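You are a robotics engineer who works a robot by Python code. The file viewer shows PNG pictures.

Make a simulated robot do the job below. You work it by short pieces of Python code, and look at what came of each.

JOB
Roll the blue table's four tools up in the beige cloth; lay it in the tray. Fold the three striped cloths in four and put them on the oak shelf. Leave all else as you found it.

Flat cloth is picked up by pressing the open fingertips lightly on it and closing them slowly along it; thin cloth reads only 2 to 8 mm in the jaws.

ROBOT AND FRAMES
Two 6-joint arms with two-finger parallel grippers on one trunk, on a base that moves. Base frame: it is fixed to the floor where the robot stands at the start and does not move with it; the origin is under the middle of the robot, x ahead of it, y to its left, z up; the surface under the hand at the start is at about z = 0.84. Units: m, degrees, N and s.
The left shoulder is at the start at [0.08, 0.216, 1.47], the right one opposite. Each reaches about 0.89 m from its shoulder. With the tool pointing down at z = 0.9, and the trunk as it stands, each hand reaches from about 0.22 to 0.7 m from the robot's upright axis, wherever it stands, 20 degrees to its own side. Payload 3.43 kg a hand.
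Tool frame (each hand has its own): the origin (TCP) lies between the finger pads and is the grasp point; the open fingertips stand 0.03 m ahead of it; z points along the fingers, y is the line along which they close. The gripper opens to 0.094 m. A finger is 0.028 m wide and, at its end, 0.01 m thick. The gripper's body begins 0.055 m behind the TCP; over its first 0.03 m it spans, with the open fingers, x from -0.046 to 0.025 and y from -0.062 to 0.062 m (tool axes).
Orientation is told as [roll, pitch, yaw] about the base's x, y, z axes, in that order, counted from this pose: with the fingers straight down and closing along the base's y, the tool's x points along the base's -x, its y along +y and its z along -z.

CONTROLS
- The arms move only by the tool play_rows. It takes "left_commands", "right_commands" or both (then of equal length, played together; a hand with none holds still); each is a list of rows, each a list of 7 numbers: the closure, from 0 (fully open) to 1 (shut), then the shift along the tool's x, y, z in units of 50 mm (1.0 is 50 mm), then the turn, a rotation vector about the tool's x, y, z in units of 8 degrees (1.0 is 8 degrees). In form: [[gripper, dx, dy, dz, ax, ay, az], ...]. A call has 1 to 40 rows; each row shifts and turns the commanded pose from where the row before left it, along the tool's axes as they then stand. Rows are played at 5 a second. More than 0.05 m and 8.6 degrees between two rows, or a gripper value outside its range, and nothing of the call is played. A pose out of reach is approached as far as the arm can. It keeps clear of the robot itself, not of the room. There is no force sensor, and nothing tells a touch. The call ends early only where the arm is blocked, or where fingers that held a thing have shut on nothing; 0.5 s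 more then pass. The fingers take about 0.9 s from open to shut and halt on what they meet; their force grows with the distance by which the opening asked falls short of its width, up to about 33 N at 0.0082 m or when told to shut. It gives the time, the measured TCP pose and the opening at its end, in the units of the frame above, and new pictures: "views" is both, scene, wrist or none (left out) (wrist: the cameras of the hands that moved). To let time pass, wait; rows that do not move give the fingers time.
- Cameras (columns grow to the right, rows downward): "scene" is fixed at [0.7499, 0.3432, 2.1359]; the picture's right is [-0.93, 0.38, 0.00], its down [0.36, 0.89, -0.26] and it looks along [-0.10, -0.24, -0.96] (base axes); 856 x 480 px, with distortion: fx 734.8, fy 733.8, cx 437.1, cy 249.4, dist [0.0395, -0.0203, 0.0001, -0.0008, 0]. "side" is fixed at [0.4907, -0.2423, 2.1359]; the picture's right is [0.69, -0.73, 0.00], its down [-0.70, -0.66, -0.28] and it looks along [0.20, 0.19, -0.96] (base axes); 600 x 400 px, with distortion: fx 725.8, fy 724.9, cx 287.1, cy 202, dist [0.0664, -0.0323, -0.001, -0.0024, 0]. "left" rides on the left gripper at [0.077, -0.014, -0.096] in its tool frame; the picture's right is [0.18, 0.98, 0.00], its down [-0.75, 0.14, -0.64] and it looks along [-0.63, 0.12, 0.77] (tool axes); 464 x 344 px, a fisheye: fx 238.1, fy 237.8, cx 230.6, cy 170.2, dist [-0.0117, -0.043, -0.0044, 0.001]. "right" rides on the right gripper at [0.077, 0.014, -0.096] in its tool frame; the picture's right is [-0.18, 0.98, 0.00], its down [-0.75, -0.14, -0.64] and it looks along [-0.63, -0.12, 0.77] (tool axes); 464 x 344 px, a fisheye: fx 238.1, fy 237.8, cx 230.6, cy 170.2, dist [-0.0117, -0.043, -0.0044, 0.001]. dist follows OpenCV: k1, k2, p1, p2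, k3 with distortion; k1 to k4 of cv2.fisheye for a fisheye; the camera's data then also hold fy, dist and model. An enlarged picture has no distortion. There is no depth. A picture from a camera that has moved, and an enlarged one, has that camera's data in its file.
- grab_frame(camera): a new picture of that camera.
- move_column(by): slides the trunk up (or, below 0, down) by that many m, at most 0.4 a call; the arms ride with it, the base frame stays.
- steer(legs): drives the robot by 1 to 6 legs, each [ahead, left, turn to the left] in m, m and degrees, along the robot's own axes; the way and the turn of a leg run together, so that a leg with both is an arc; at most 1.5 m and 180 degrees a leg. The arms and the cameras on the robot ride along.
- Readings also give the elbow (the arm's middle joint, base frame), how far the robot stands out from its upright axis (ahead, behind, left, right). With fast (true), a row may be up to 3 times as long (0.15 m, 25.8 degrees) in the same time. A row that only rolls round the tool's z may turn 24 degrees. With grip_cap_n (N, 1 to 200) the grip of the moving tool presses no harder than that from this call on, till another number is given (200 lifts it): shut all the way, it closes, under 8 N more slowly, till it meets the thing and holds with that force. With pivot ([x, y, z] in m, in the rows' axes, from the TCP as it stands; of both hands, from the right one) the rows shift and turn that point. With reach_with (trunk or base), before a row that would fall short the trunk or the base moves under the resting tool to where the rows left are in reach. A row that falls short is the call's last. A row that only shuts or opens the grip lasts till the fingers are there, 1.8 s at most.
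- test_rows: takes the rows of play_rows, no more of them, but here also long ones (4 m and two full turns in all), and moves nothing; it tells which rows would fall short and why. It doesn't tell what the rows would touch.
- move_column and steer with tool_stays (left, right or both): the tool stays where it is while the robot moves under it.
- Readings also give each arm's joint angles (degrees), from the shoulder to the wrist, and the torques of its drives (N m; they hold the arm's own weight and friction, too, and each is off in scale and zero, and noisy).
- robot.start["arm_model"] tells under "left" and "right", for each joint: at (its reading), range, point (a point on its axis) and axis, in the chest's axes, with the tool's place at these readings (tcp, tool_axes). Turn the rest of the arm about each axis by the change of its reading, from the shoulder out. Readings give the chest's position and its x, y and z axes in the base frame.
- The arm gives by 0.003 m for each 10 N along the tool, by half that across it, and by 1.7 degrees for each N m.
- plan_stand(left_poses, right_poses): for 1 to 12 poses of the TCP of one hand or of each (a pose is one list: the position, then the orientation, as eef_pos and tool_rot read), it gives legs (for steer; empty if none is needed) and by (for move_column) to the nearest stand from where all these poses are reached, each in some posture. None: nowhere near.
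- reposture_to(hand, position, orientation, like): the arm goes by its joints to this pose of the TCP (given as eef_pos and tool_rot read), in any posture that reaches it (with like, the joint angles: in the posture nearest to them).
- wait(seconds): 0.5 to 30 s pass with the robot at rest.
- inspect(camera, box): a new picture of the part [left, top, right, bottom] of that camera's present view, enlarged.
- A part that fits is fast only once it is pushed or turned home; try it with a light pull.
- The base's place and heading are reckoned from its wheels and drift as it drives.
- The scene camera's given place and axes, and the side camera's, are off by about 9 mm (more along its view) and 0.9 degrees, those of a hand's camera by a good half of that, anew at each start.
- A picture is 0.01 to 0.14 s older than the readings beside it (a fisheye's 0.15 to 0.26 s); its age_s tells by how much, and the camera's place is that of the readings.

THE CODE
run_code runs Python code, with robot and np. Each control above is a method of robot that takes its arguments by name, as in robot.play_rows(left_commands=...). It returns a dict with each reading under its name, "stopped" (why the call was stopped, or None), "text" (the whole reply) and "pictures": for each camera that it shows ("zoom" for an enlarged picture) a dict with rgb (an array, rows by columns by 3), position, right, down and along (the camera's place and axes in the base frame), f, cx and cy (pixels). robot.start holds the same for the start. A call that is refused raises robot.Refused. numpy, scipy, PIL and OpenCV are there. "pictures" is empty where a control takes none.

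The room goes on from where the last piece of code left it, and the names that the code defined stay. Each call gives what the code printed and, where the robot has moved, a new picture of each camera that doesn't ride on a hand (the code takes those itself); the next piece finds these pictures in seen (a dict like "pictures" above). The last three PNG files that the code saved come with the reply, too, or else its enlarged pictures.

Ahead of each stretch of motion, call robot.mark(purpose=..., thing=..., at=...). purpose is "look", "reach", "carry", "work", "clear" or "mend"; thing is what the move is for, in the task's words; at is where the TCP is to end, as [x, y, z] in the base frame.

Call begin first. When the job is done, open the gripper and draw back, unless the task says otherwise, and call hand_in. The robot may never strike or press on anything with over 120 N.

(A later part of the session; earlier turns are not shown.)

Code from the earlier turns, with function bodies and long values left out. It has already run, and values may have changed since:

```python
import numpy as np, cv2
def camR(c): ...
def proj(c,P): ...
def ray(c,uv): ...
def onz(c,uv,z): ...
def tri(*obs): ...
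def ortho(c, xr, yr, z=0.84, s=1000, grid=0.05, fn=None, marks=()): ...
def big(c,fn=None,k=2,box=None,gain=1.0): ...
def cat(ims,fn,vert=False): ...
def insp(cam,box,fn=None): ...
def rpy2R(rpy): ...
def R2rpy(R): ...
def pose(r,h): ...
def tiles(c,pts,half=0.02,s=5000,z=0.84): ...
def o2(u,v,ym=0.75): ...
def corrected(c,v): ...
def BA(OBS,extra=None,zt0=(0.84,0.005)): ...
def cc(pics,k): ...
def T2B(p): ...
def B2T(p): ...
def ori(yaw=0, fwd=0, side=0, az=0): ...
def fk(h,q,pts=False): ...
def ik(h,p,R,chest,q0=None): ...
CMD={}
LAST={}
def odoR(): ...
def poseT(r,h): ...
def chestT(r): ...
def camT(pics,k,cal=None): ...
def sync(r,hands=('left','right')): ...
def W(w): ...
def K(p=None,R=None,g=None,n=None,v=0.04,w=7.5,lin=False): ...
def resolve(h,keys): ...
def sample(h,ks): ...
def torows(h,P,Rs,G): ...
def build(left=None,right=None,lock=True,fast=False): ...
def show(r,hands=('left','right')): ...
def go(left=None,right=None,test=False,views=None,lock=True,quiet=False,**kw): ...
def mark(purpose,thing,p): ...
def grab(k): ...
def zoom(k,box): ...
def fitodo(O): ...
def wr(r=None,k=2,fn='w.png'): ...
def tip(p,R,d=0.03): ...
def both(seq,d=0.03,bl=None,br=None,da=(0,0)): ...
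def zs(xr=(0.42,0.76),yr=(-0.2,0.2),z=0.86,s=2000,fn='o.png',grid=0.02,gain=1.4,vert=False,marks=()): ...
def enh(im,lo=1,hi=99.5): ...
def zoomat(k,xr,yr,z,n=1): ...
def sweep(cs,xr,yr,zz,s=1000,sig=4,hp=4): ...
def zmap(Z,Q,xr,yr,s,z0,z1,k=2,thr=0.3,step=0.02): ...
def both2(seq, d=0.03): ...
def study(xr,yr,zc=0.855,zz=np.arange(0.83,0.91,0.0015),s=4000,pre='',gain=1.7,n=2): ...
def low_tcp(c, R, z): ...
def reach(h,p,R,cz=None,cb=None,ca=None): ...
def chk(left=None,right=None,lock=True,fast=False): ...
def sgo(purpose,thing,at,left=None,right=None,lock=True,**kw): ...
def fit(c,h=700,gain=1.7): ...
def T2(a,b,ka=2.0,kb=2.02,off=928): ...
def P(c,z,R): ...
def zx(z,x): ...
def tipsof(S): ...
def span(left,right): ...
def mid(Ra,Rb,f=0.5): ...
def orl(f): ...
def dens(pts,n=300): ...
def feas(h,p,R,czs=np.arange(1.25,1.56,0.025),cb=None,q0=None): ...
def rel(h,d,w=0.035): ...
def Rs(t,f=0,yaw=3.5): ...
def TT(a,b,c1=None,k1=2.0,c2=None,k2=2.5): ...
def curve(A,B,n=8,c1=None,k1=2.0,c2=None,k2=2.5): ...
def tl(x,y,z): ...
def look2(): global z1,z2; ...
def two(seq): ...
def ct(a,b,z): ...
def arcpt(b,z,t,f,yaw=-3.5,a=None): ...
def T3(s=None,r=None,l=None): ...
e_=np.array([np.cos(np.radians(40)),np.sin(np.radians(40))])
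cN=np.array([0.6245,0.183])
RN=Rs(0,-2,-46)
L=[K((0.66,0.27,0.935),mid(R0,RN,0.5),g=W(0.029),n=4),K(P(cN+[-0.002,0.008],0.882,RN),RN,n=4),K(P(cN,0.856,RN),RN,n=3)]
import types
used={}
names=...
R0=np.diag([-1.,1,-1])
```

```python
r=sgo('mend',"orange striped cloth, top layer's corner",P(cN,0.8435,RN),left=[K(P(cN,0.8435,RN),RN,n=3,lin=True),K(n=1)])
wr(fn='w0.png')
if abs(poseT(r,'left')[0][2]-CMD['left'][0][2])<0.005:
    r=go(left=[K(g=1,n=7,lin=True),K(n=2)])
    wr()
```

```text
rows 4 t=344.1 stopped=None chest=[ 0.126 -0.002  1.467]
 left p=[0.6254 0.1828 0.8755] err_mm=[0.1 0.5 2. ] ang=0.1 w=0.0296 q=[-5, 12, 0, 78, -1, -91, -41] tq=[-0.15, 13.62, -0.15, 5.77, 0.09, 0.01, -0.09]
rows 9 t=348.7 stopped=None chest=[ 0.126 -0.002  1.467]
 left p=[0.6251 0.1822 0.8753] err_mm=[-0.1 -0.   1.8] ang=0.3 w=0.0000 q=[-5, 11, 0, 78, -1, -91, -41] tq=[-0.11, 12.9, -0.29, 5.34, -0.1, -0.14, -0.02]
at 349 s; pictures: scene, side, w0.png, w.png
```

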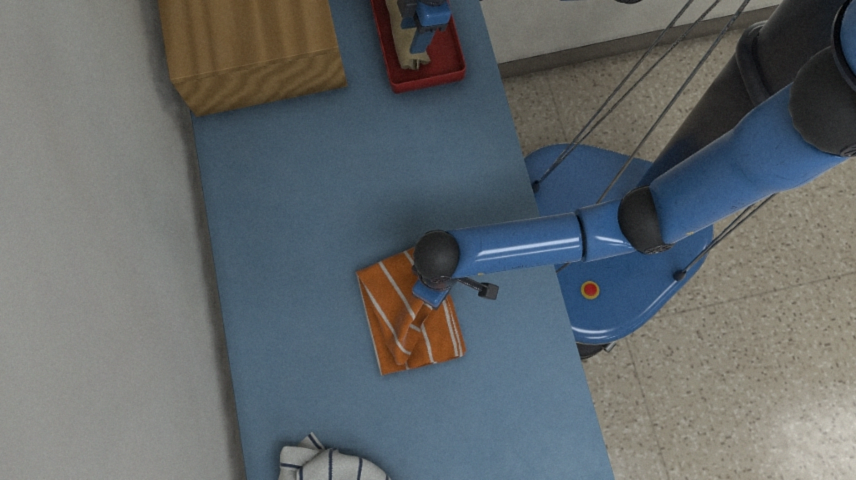

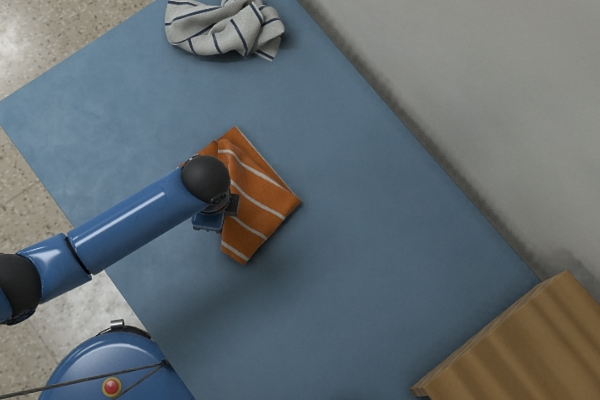

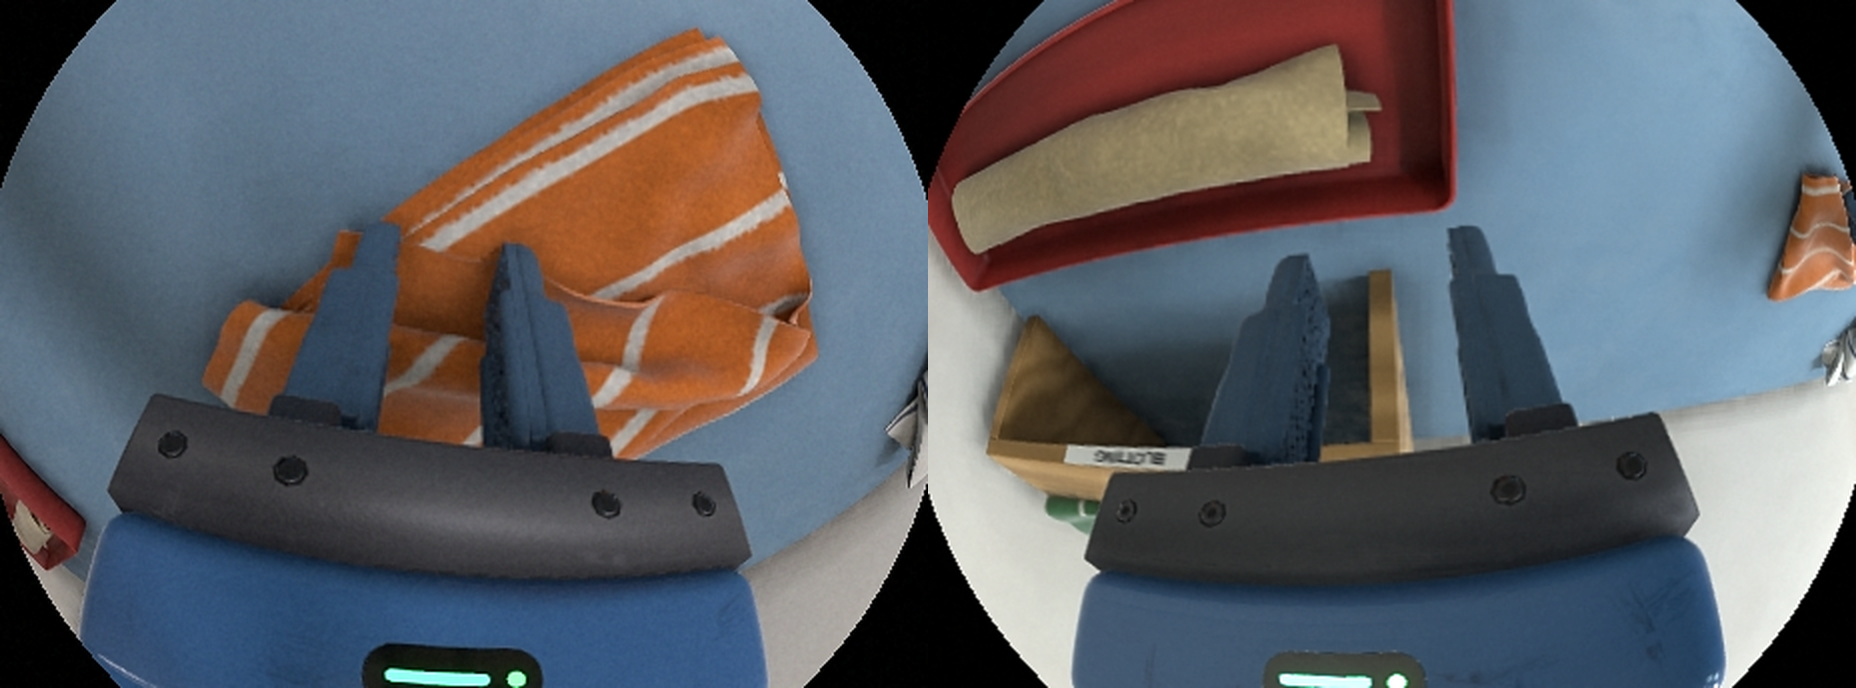

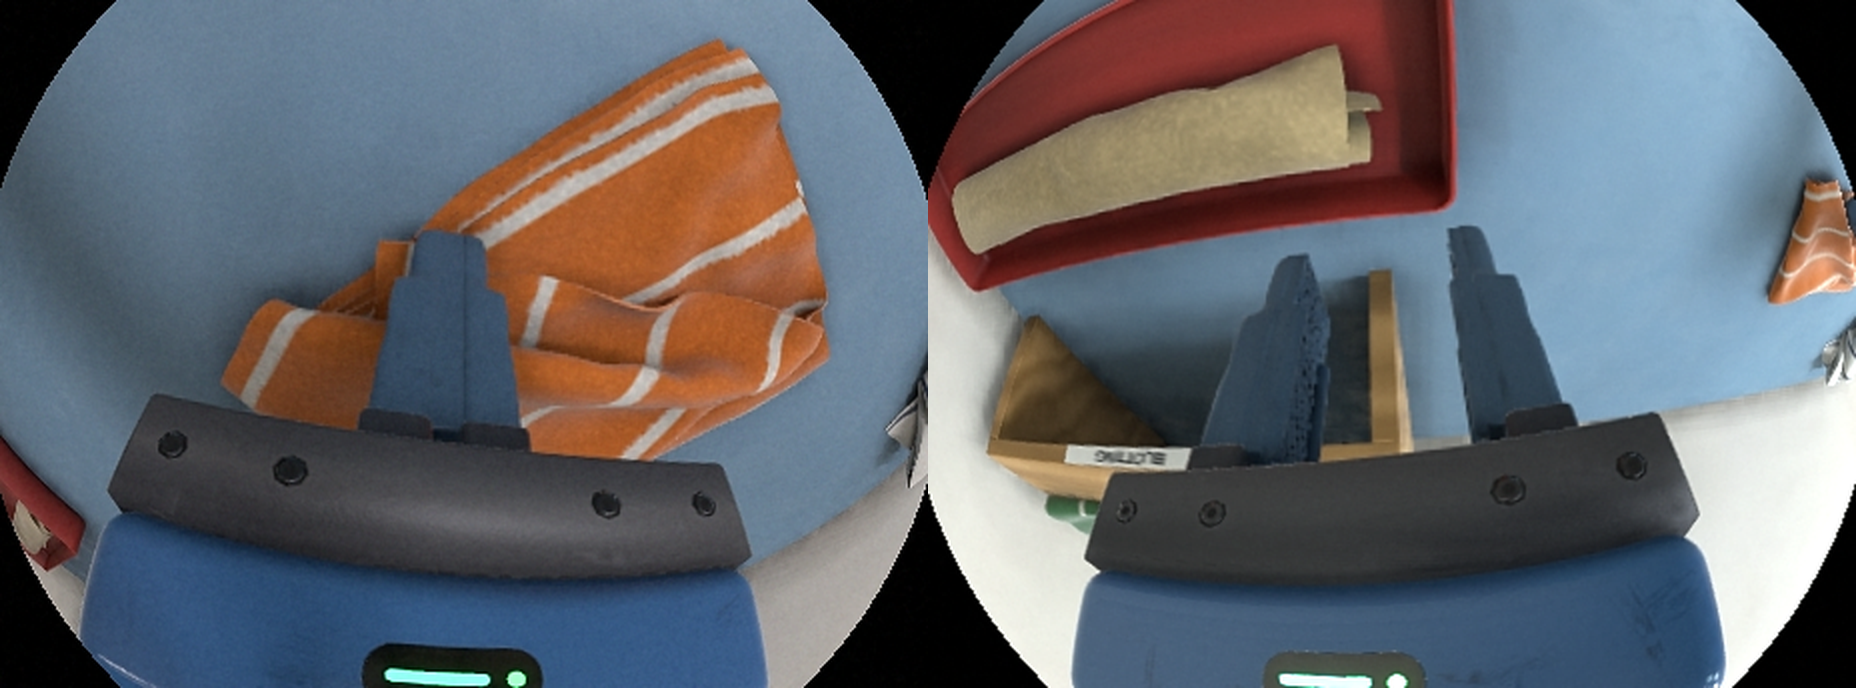

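```python
RA=Rs(-50,0,35); nA=np.array([np.sin(np.radians(35)),-np.cos(np.radians(35))])
cA=np.array([0.668,0.232])
for t,f,yw in ((-50,0,35),(-50,0,40),(-45,5,30),(-45,0,0)):
    R=Rs(t,f,yw); feas('left',P(cA,0.862,R),R)
pre=P(cA-0.05*nA,0.895,RA)
L=[K(P(cN,0.865,RN)+[-0.003,0.003,0],RN,n=2),K((0.61,0.225,0.925),mid(RN,RA,0.4),g=W(0.028),n=5),K(pre,RA,n=8)]
print(chk(L))
t=tipsof(build(L)); print(np.round(t['left'],3))
```

```text
left [0.655 0.251 0.881] (np.float64(1.25), np.float64(1.55))
left [0.653 0.25  0.881] (np.float64(1.25), np.float64(1.55))
left [0.655 0.249 0.883] (np.float64(1.25), np.float64(1.55))
left [0.668 0.253 0.883] (np.float64(1.325), np.float64(1.475))
True
[[0.623 0.184 0.855]
 [0.622 0.186 0.865]
 [0.619 0.188 0.873]
 [0.616 0.193 0.882]
 [0.613 0.2   0.889]
 [0.611 0.208 0.894]
 [0.611 0.215 0.897]
 [0.612 0.221 0.898]
 [0.614 0.227 0.898]
 [0.617 0.234 0.899]
 [0.62  0.241 0.899]
 [0.623 0.249 0.899]
 [0.628 0.257 0.899]
 [0.633 0.265 0.897]
 [0.639 0.273 0.895]]
at 349 s; pictures: scene, side
```

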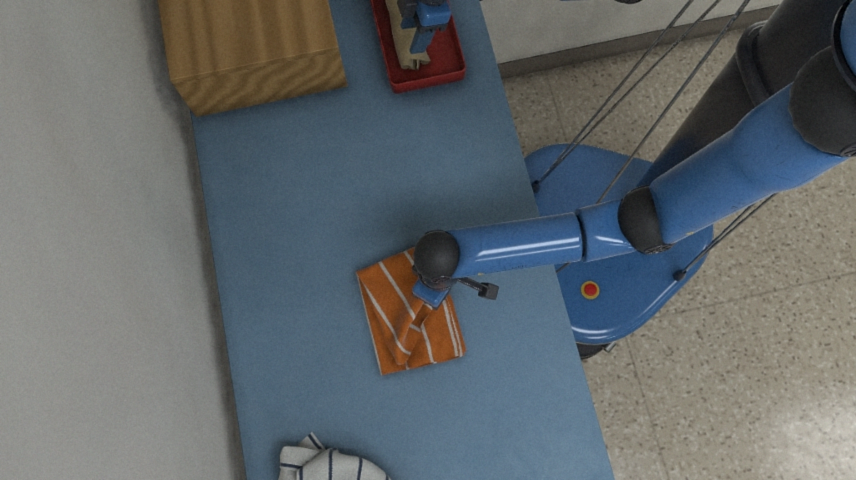

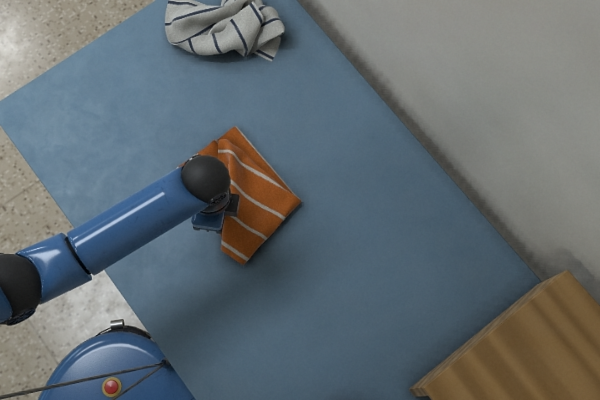

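```python
wA=zoom('left',(240,70,440,240))
r=sgo('mend',"orange striped cloth, top layer's edge",P(cA,0.862,RA),left=L)
wB=zoom('left',(110,20,330,200))
cat([fit(wA,928,1.3),fit(wB,928,1.3)],'z.png')
zs((0.58,0.79),(0.06,0.33),z=0.848,s=3000,grid=0.02,fn='o.png')
wr()
```

```text
rows 15 t=352.1 stopped=None chest=[ 0.127 -0.001  1.467]
 left p=[0.6255 0.293  0.9145] err_mm=[-0.6  1.2  0.2] ang=0.3 w=0.0280 q=[32, 6, 0, 79, 50, -84, -2] tq=[-0.3, 12.0, 0.03, 6.71, 1.17, 0.04, 0.02]
(464, 464) k=2.000
(464, 464) k=2.000
at 352 s; pictures: scene, side, z.png, o.png, w.png
```

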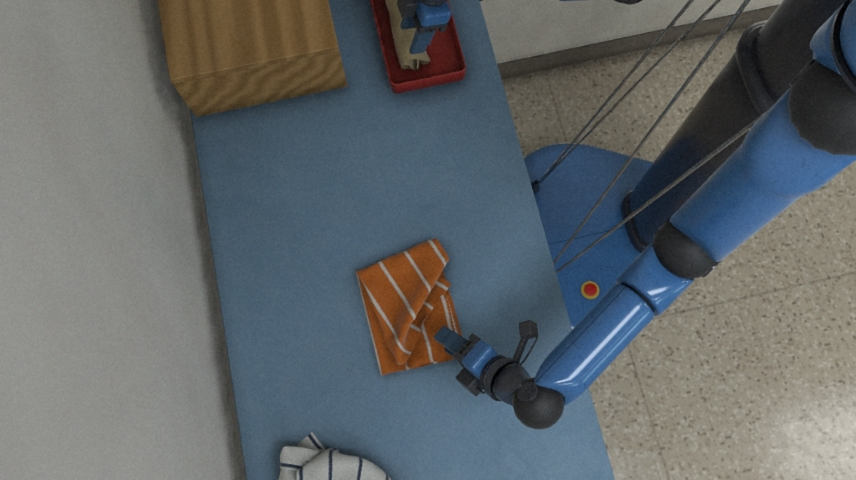

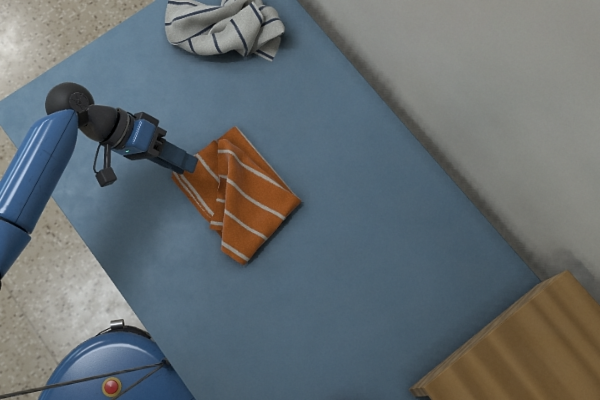

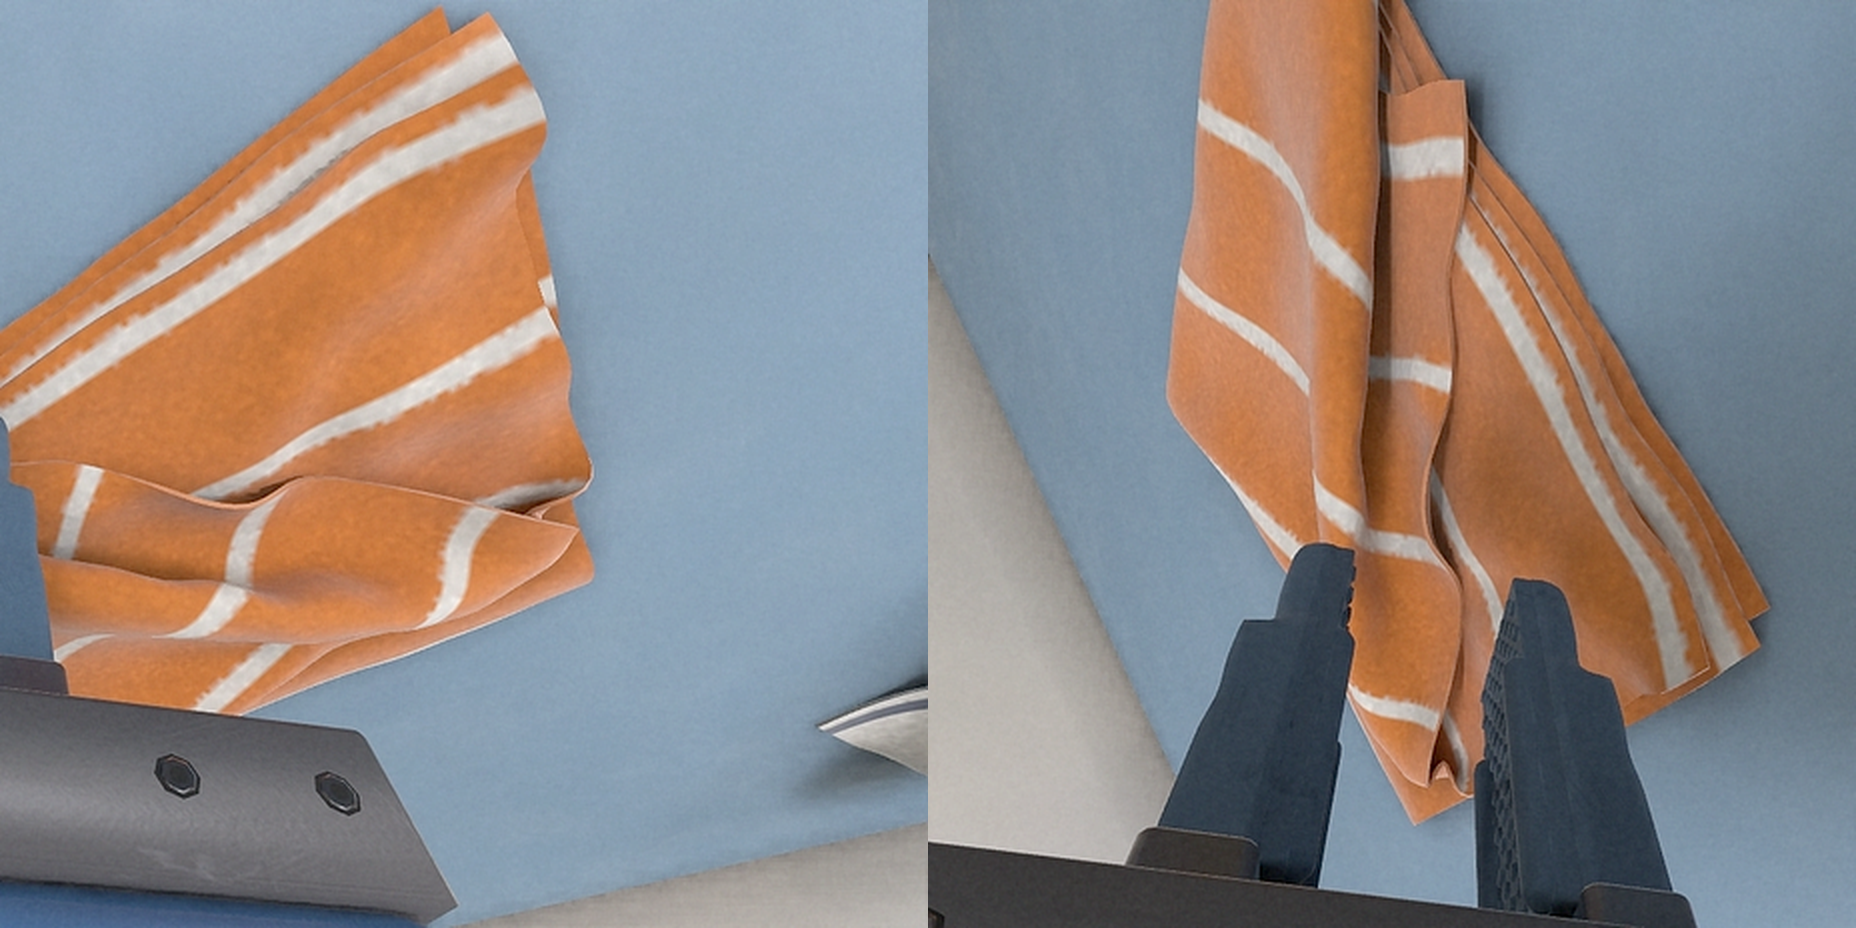

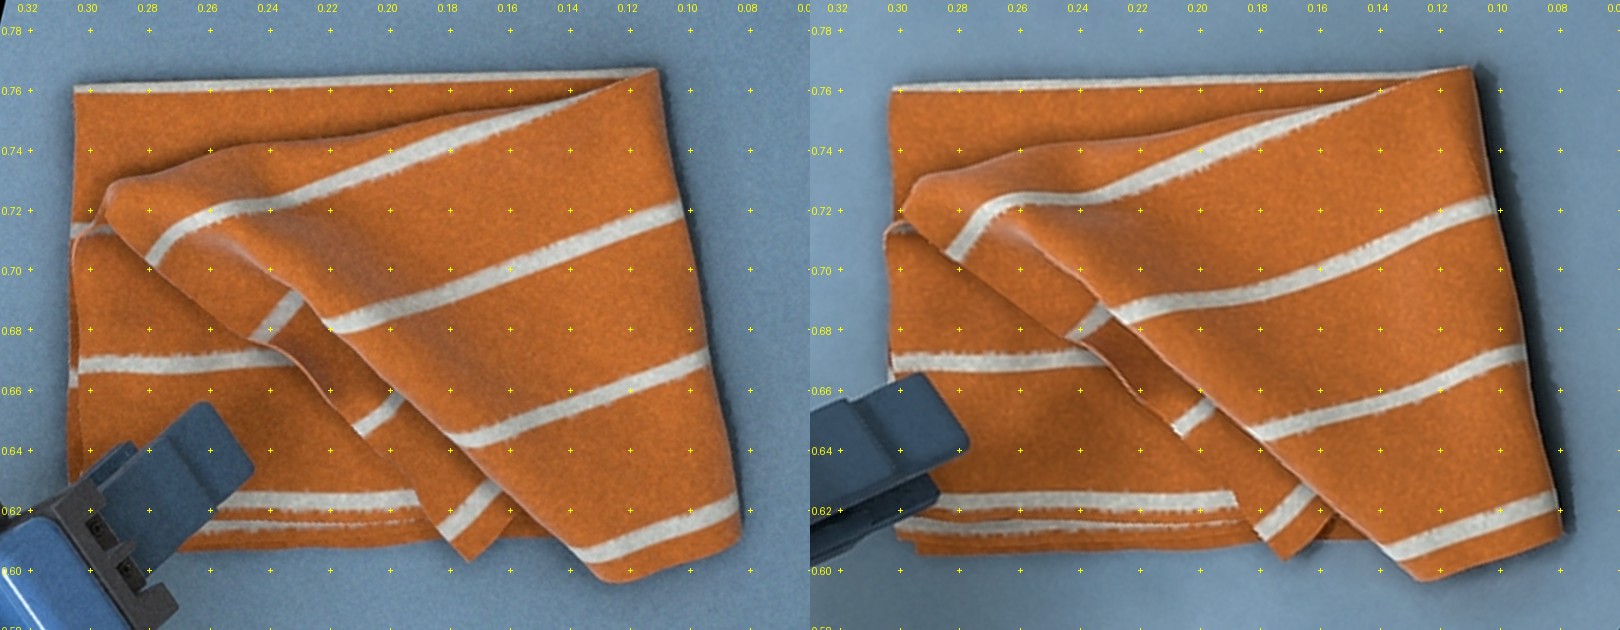

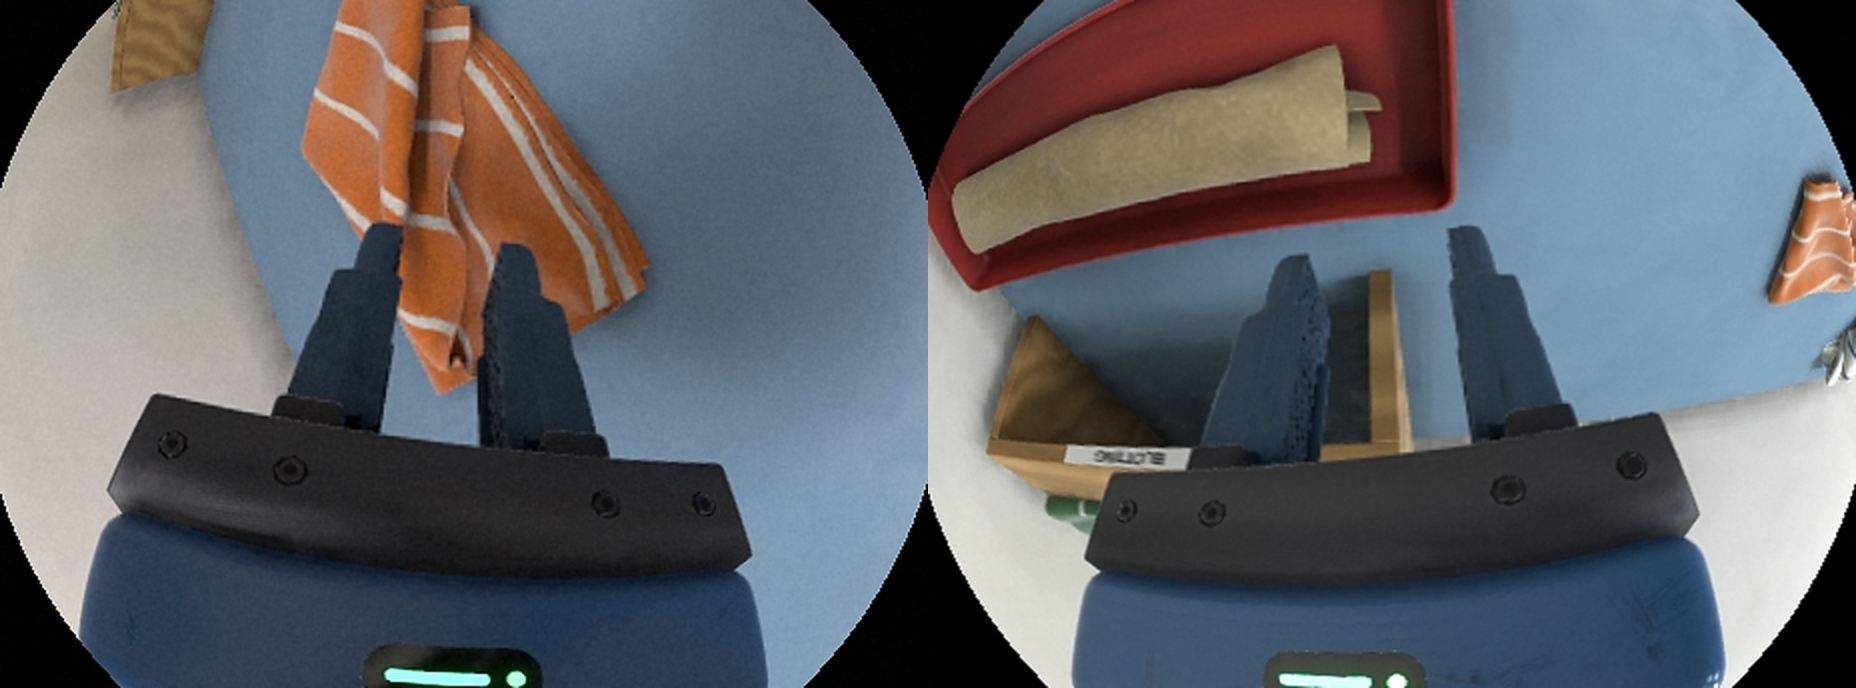

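```python
q1,q2=wA,wB
for nm,a,b in (('s2',(90,466),(1451,378)),('s3',(268,503),(1437,548)),('s4',(490,510),(1438,718)),('F',(577,530),(1428,785))):
    print(nm,TT(a,(b[0]-928,b[1]),wA,2,wB,2))
curve([(90,466),(150,485),(200,500),(245,506),(268,503),(300,479),(380,483),(490,510)],[(1451-928,378),(1428-928,470),(1424-928,515),(1437-928,548),(1458-928,585),(1450-928,680),(1438-928,718)],n=12,c1=wA,k1=2,c2=wB,k2=2)
sd=zoomat('side',(0.6,0.73),(0.16,0.31),(0.84,0.87),n=2); sc=zoomat('scene',(0.6,0.73),(0.16,0.31),(0.84,0.87),n=2)
cat([fit(sd,792,1.4).crop((200,0,1100,792)),fit(sc,958,1.4).crop((400,0,1400,958))],'z.png')
```

```text
s2 (array([0.6503, 0.2097, 0.8451]), 0.0041)
s3 (array([0.6863, 0.241 , 0.8438]), 0.002)
s4 (array([0.7145, 0.2849, 0.8498]), 0.0006)
F (array([0.7349, 0.3025, 0.85  ]), 0.0008)
   (array([0.6503, 0.2097, 0.8451]), 0.0041) 0
   (array([0.6508, 0.2143, 0.8503]), 0.0) 1
   (array([0.6566, 0.2202, 0.8534]), 0.0) 17
   (array([0.6634, 0.2261, 0.8549]), 0.0001) 33
   (array([0.6688, 0.2327, 0.8565]), 0.0001) 48
   (array([0.6684, 0.2398, 0.8612]), 0.0001) 59
   (array([0.6598, 0.2459, 0.8693]), 0.0) 63
   (array([0.6844, 0.2568, 0.8476]), 0.0) 95
   (array([0.6902, 0.2642, 0.8483]), 0.0) 109
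   (array([0.6971, 0.2713, 0.8486]), 0.0001) 122
   (array([0.7055, 0.2783, 0.8485]), 0.0) 135
   (array([0.7126, 0.2842, 0.8506]), 0.0) 147
(600, 396) k=2.000
(856, 479) k=2.000
at 352 s; pictures: z.png
```

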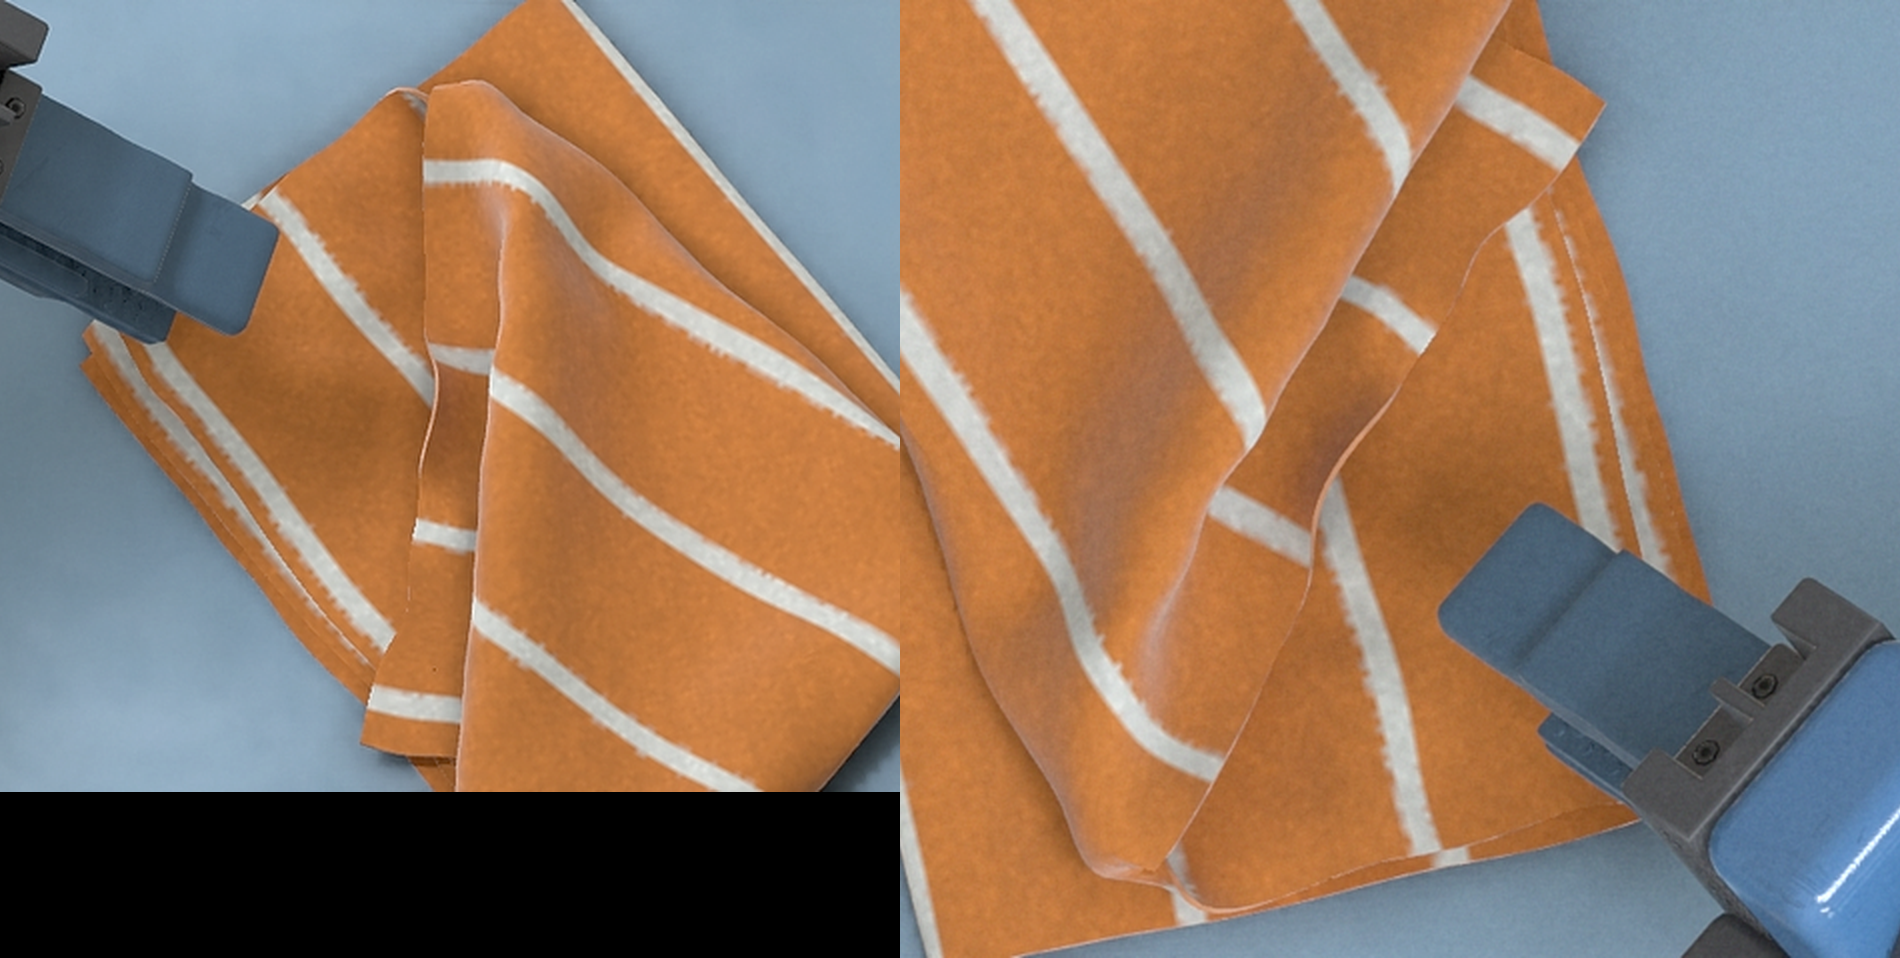

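```python
SD=[(360,744),(370,697),(393,640),(409,600),(414,528),(420,468),(436,395),(432,353),(425,320),(424,170),(431,88)]
SC=[(1606,102),(1574,155),(1530,205),(1485,238),(1430,343),(1385,408),(1340,465),(1320,500),(1313,550),(1300,605),(1218,768),(1160,866)]
WB=[(1465,80),(1465,155),(1460,215),(1450,260),(1451,378),(1440,425),(1428,470),(1424,515),(1437,548),(1458,585),(1450,680),(1438,718),(1428,785)]
SD=[(x+200,y) for x,y in SD]; SC=[(x-500,y) for x,y in SC]; WB=[(x-928,y) for x,y in WB]
for nm,i,j,k in (('N',0,0,0),('s1',1,1,1),('s2',4,4,4),('s3',7,8,8),('s4',9,10,11),('F',10,11,12)):
    p,e=tri((sd,(np.array(SD[i])+.5)/2-.5),(sc,(np.array(SC[j])+.5)/2-.5),(wB,(np.array(WB[k])+.5)/2-.5)); print(nm,np.round(p,4),np.round(e,4), TT(SD[i],SC[j],sd,2,sc,2))
curve(WB[:12],SC,n=16,c1=wB,k1=2,c2=sc,k2=2)
print('inner stripe',TT((1500-928,610),(1372-500,640),wB,2,sc,2))
```

```text
N [0.605  0.174  0.8499] [0.0034 0.0023 0.005 ] (array([0.6028, 0.1729, 0.8471]), 0.0005)
s1 [0.6136 0.1825 0.8489] [0.0032 0.0026 0.0049] (array([0.6115, 0.1813, 0.8466]), 0.0009)
s2 [0.6475 0.2113 0.8465] [0.0028 0.0019 0.0039] (array([0.6462, 0.21  , 0.8453]), 0.0007)
s3 [0.6771 0.244  0.8495] [0.0021 0.0013 0.0019] (array([0.6767, 0.2436, 0.8476]), 0.0009)
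s4 [0.7032 0.2826 0.8547] [0.0021 0.0021 0.0037] (array([0.7029, 0.2806, 0.8579]), 0.0008)
F [0.7172 0.2984 0.8585] [0.0025 0.0023 0.0045] (array([0.717 , 0.2961, 0.8611]), 0.0007)
   (array([0.607 , 0.1797, 0.8574]), 0.0001) 5
   (array([0.6119, 0.1842, 0.8563]), 0.0001) 11
   (array([0.6174, 0.1882, 0.8548]), 0.0002) 17
   (array([0.6243, 0.1918, 0.853 ]), 0.0002) 24
   (array([0.6323, 0.1954, 0.8524]), 0.0) 32
   (array([0.6381, 0.2018, 0.852 ]), 0.0002) 40
   (array([0.6433, 0.2088, 0.8522]), 0.0001) 47
   (array([0.6503, 0.2157, 0.851 ]), 0.0002) 56
   (array([0.6573, 0.2222, 0.8535]), 0.0001) 64
   (array([0.6654, 0.2288, 0.8556]), 0.0002) 73
   (array([0.6726, 0.2366, 0.8568]), 0.0001) 82
   (array([0.6767, 0.2467, 0.8545]), 0.0002) 92
   (array([0.6824, 0.2566, 0.8489]), 0.0001) 103
   (array([0.69  , 0.2664, 0.85  ]), 0.0) 114
   (array([0.6991, 0.2765, 0.8512]), 0.0) 126
   (array([0.7072, 0.286 , 0.8557]), 0.0001) 137
inner stripe (array([0.6693, 0.2661, 0.8502]), 0.0028)
at 352 s; pictures: none, as the robot has not moved
```

```python
YA=48; RA2=Rs(0,0,YA); nA=np.array([np.sin(np.radians(YA)),-np.cos(np.radians(YA))])
eA=np.array([0.671,0.2345]); cA=eA+0.003*nA
Rm=mid(CMD['left'][1],RA2,0.7)
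L=[K(P(cA-0.022*nA,0.885,Rm),Rm,g=W(0.022),n=5),K(P(cA-0.009*nA,0.866,RA2),RA2,n=3),K(P(cA-0.006*nA,0.857,RA2),RA2,n=1,lin=True),K(P(cA,0.850,RA2),RA2,n=2,lin=True)]
r=sgo('mend',"orange striped cloth, top layer's edge",P(cA,0.844,RA2),left=L)
wB=zoom('left',(150,40,310,190))
cat([fit(wB,700,1.3),big(grab('left'),k=2,gain=1.3)],'z.png')
```

```text
rows 11 t=354.8 stopped=None chest=[ 0.127 -0.002  1.467]
 left p=[0.6735 0.2322 0.8806] err_mm=[ 0.3 -0.3  0.6] ang=0.4 w=0.0220 q=[2, 19, 0, 69, 0, -88, 46] tq=[-0.16, 16.65, 0.1, 6.52, 0.08, 0.01, -0.03]
(464, 464) k=1.509
at 355 s; pictures: scene, side, z.png
```

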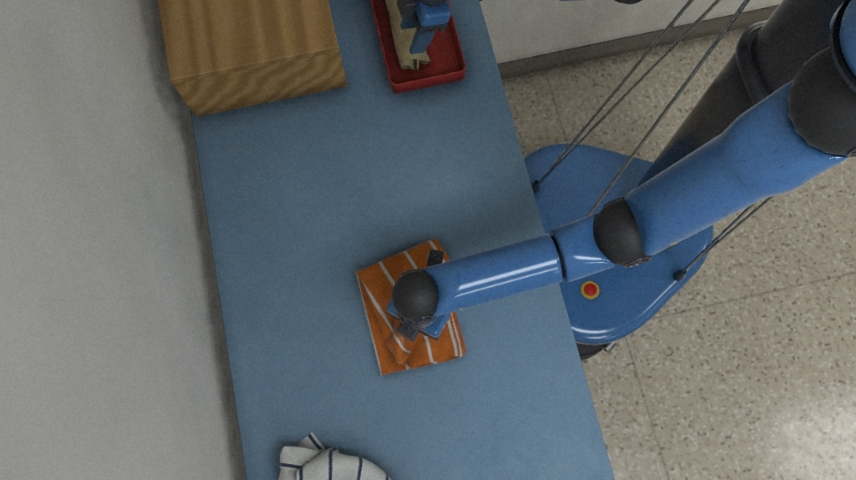

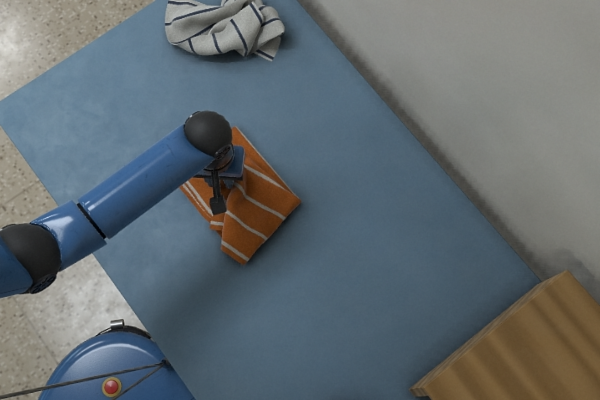

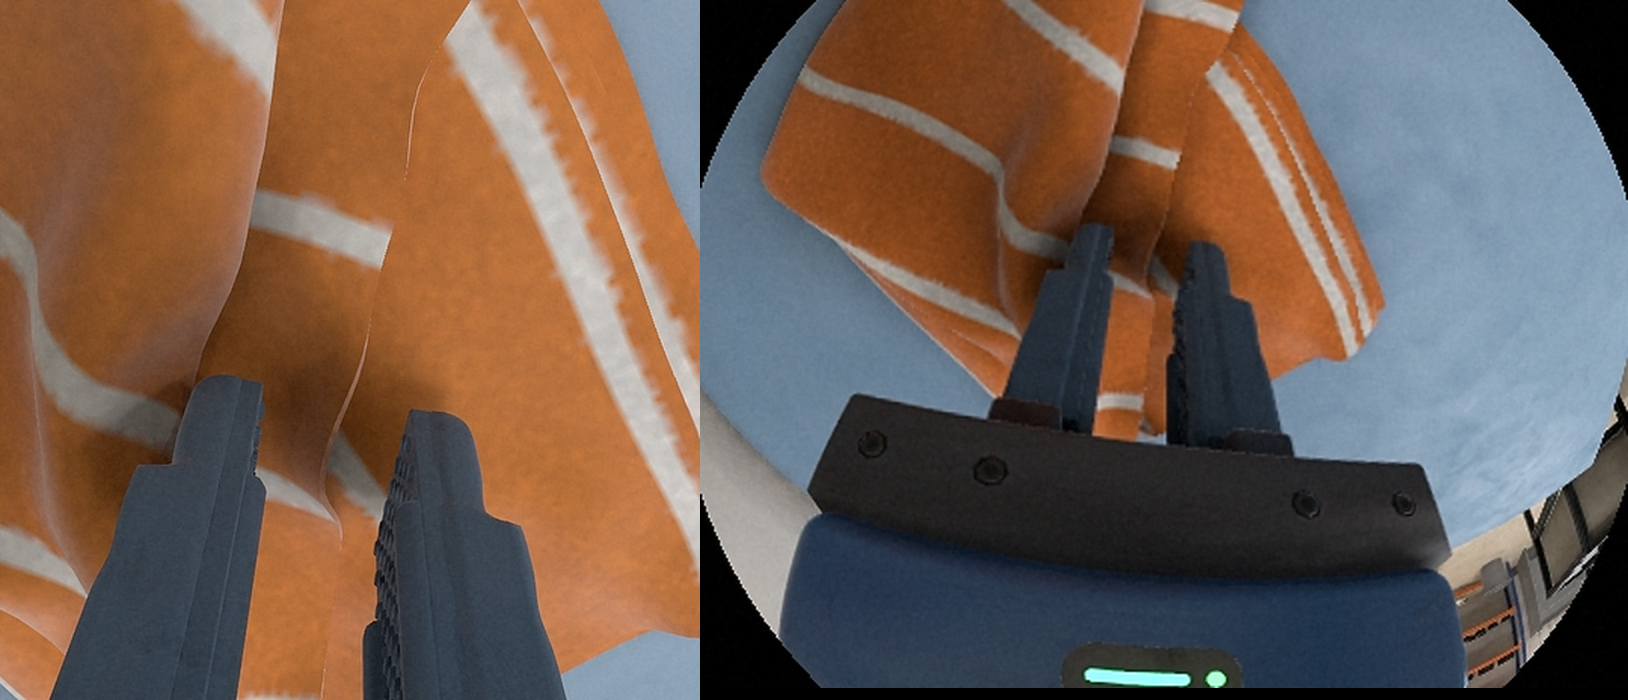

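```python
cA1=cA+0.004*nA; cA2=cA1+0.0095*nA
r=sgo('mend',"orange striped cloth, top layer's edge",P(cA2,0.8437,RA2),left=[K(P(cA1,0.848,RA2),RA2,n=1,lin=True),K(P(cA1,0.8437,RA2),RA2,n=2,lin=True),K(n=1),K(P(cA2,0.8437,RA2),RA2,g=1,n=6,lin=True),K(n=2)])
wB=zoom('left',(150,40,310,190))
cat([fit(wB,700,1.3),big(grab('left'),k=2,gain=1.3)],'z.png')
```

```text
rows 12 t=357.3 stopped=None chest=[ 0.126 -0.001  1.467]
 left p=[0.6834 0.2238 0.8751] err_mm=[0.1 0.4 1.4] ang=0.1 w=0.0018 q=[1, 21, 0, 65, 0, -86, 47] tq=[-0.36, 16.11, 0.14, 5.65, 0.24, 0.03, -0.02]
(464, 464) k=1.509
at 357 s; pictures: scene, side, z.png
```

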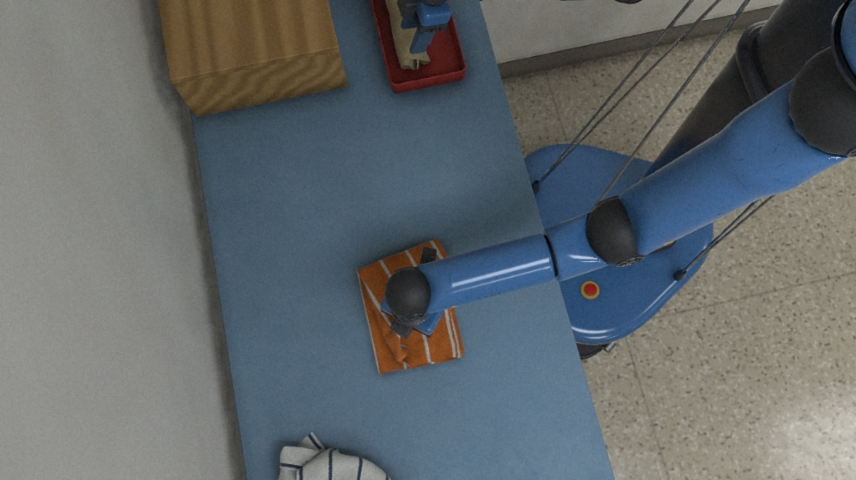

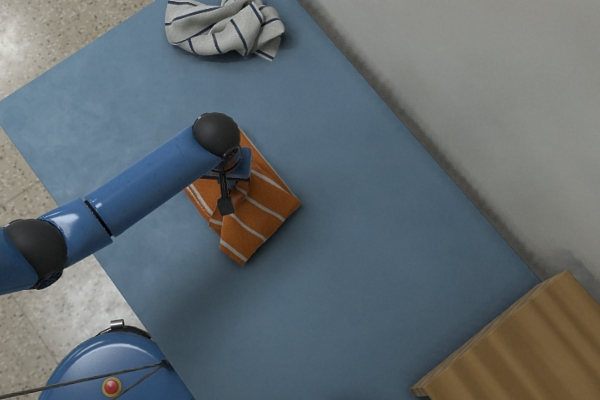

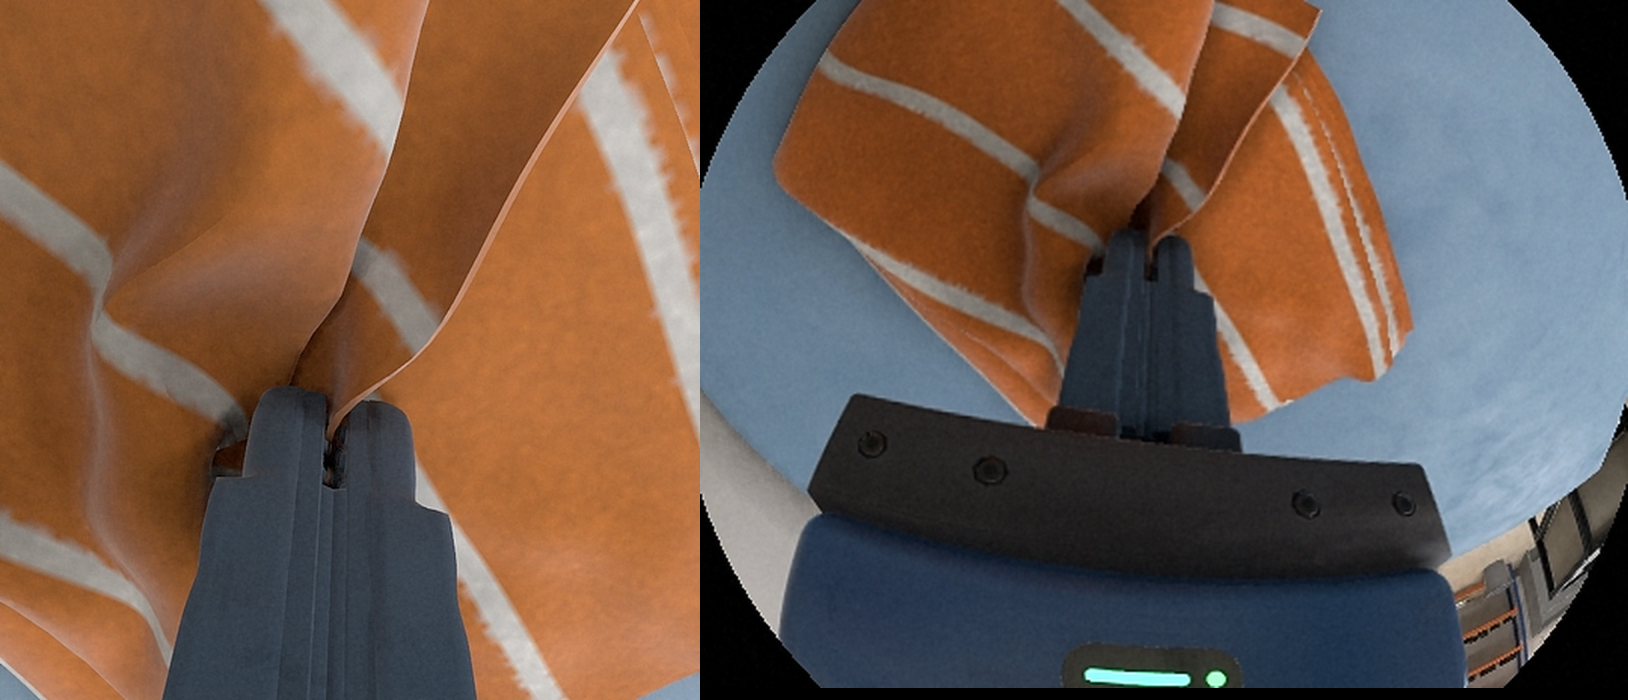

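```python
def pt(a,b,z,t,f,yaw):
    R=Rs(t,f,yaw); return P((a,b),z,R),R
B1=pt(0.684,0.229,0.868,-4,0,40); B2=pt(0.695,0.247,0.888,-15,2,15); B3=pt(0.707,0.270,0.874,-28,3,-4)
r=sgo('mend',"orange striped cloth, top layer",pt(0.705,0.28,0.858,-35,3,0)[0],left=[K(*B1,n=2),K(*B2,n=4),K(*B3,n=4)])
zs((0.58,0.79),(0.06,0.33),z=0.848,s=3000,grid=0.02,fn='o.png')
wr()
```

```text
rows 10 t=359.9 stopped=None chest=[ 0.126 -0.001  1.467]
 left p=[0.7065 0.2847 0.9012] err_mm=[0.1 0.5 0.7] ang=0.2 w=0.0018 q=[19, 31, 0, 49, 27, -88, -25] tq=[-0.51, 20.28, 0.22, 6.54, 0.63, -0.19, 0.0]
at 360 s; pictures: scene, side, o.png, w.png
```

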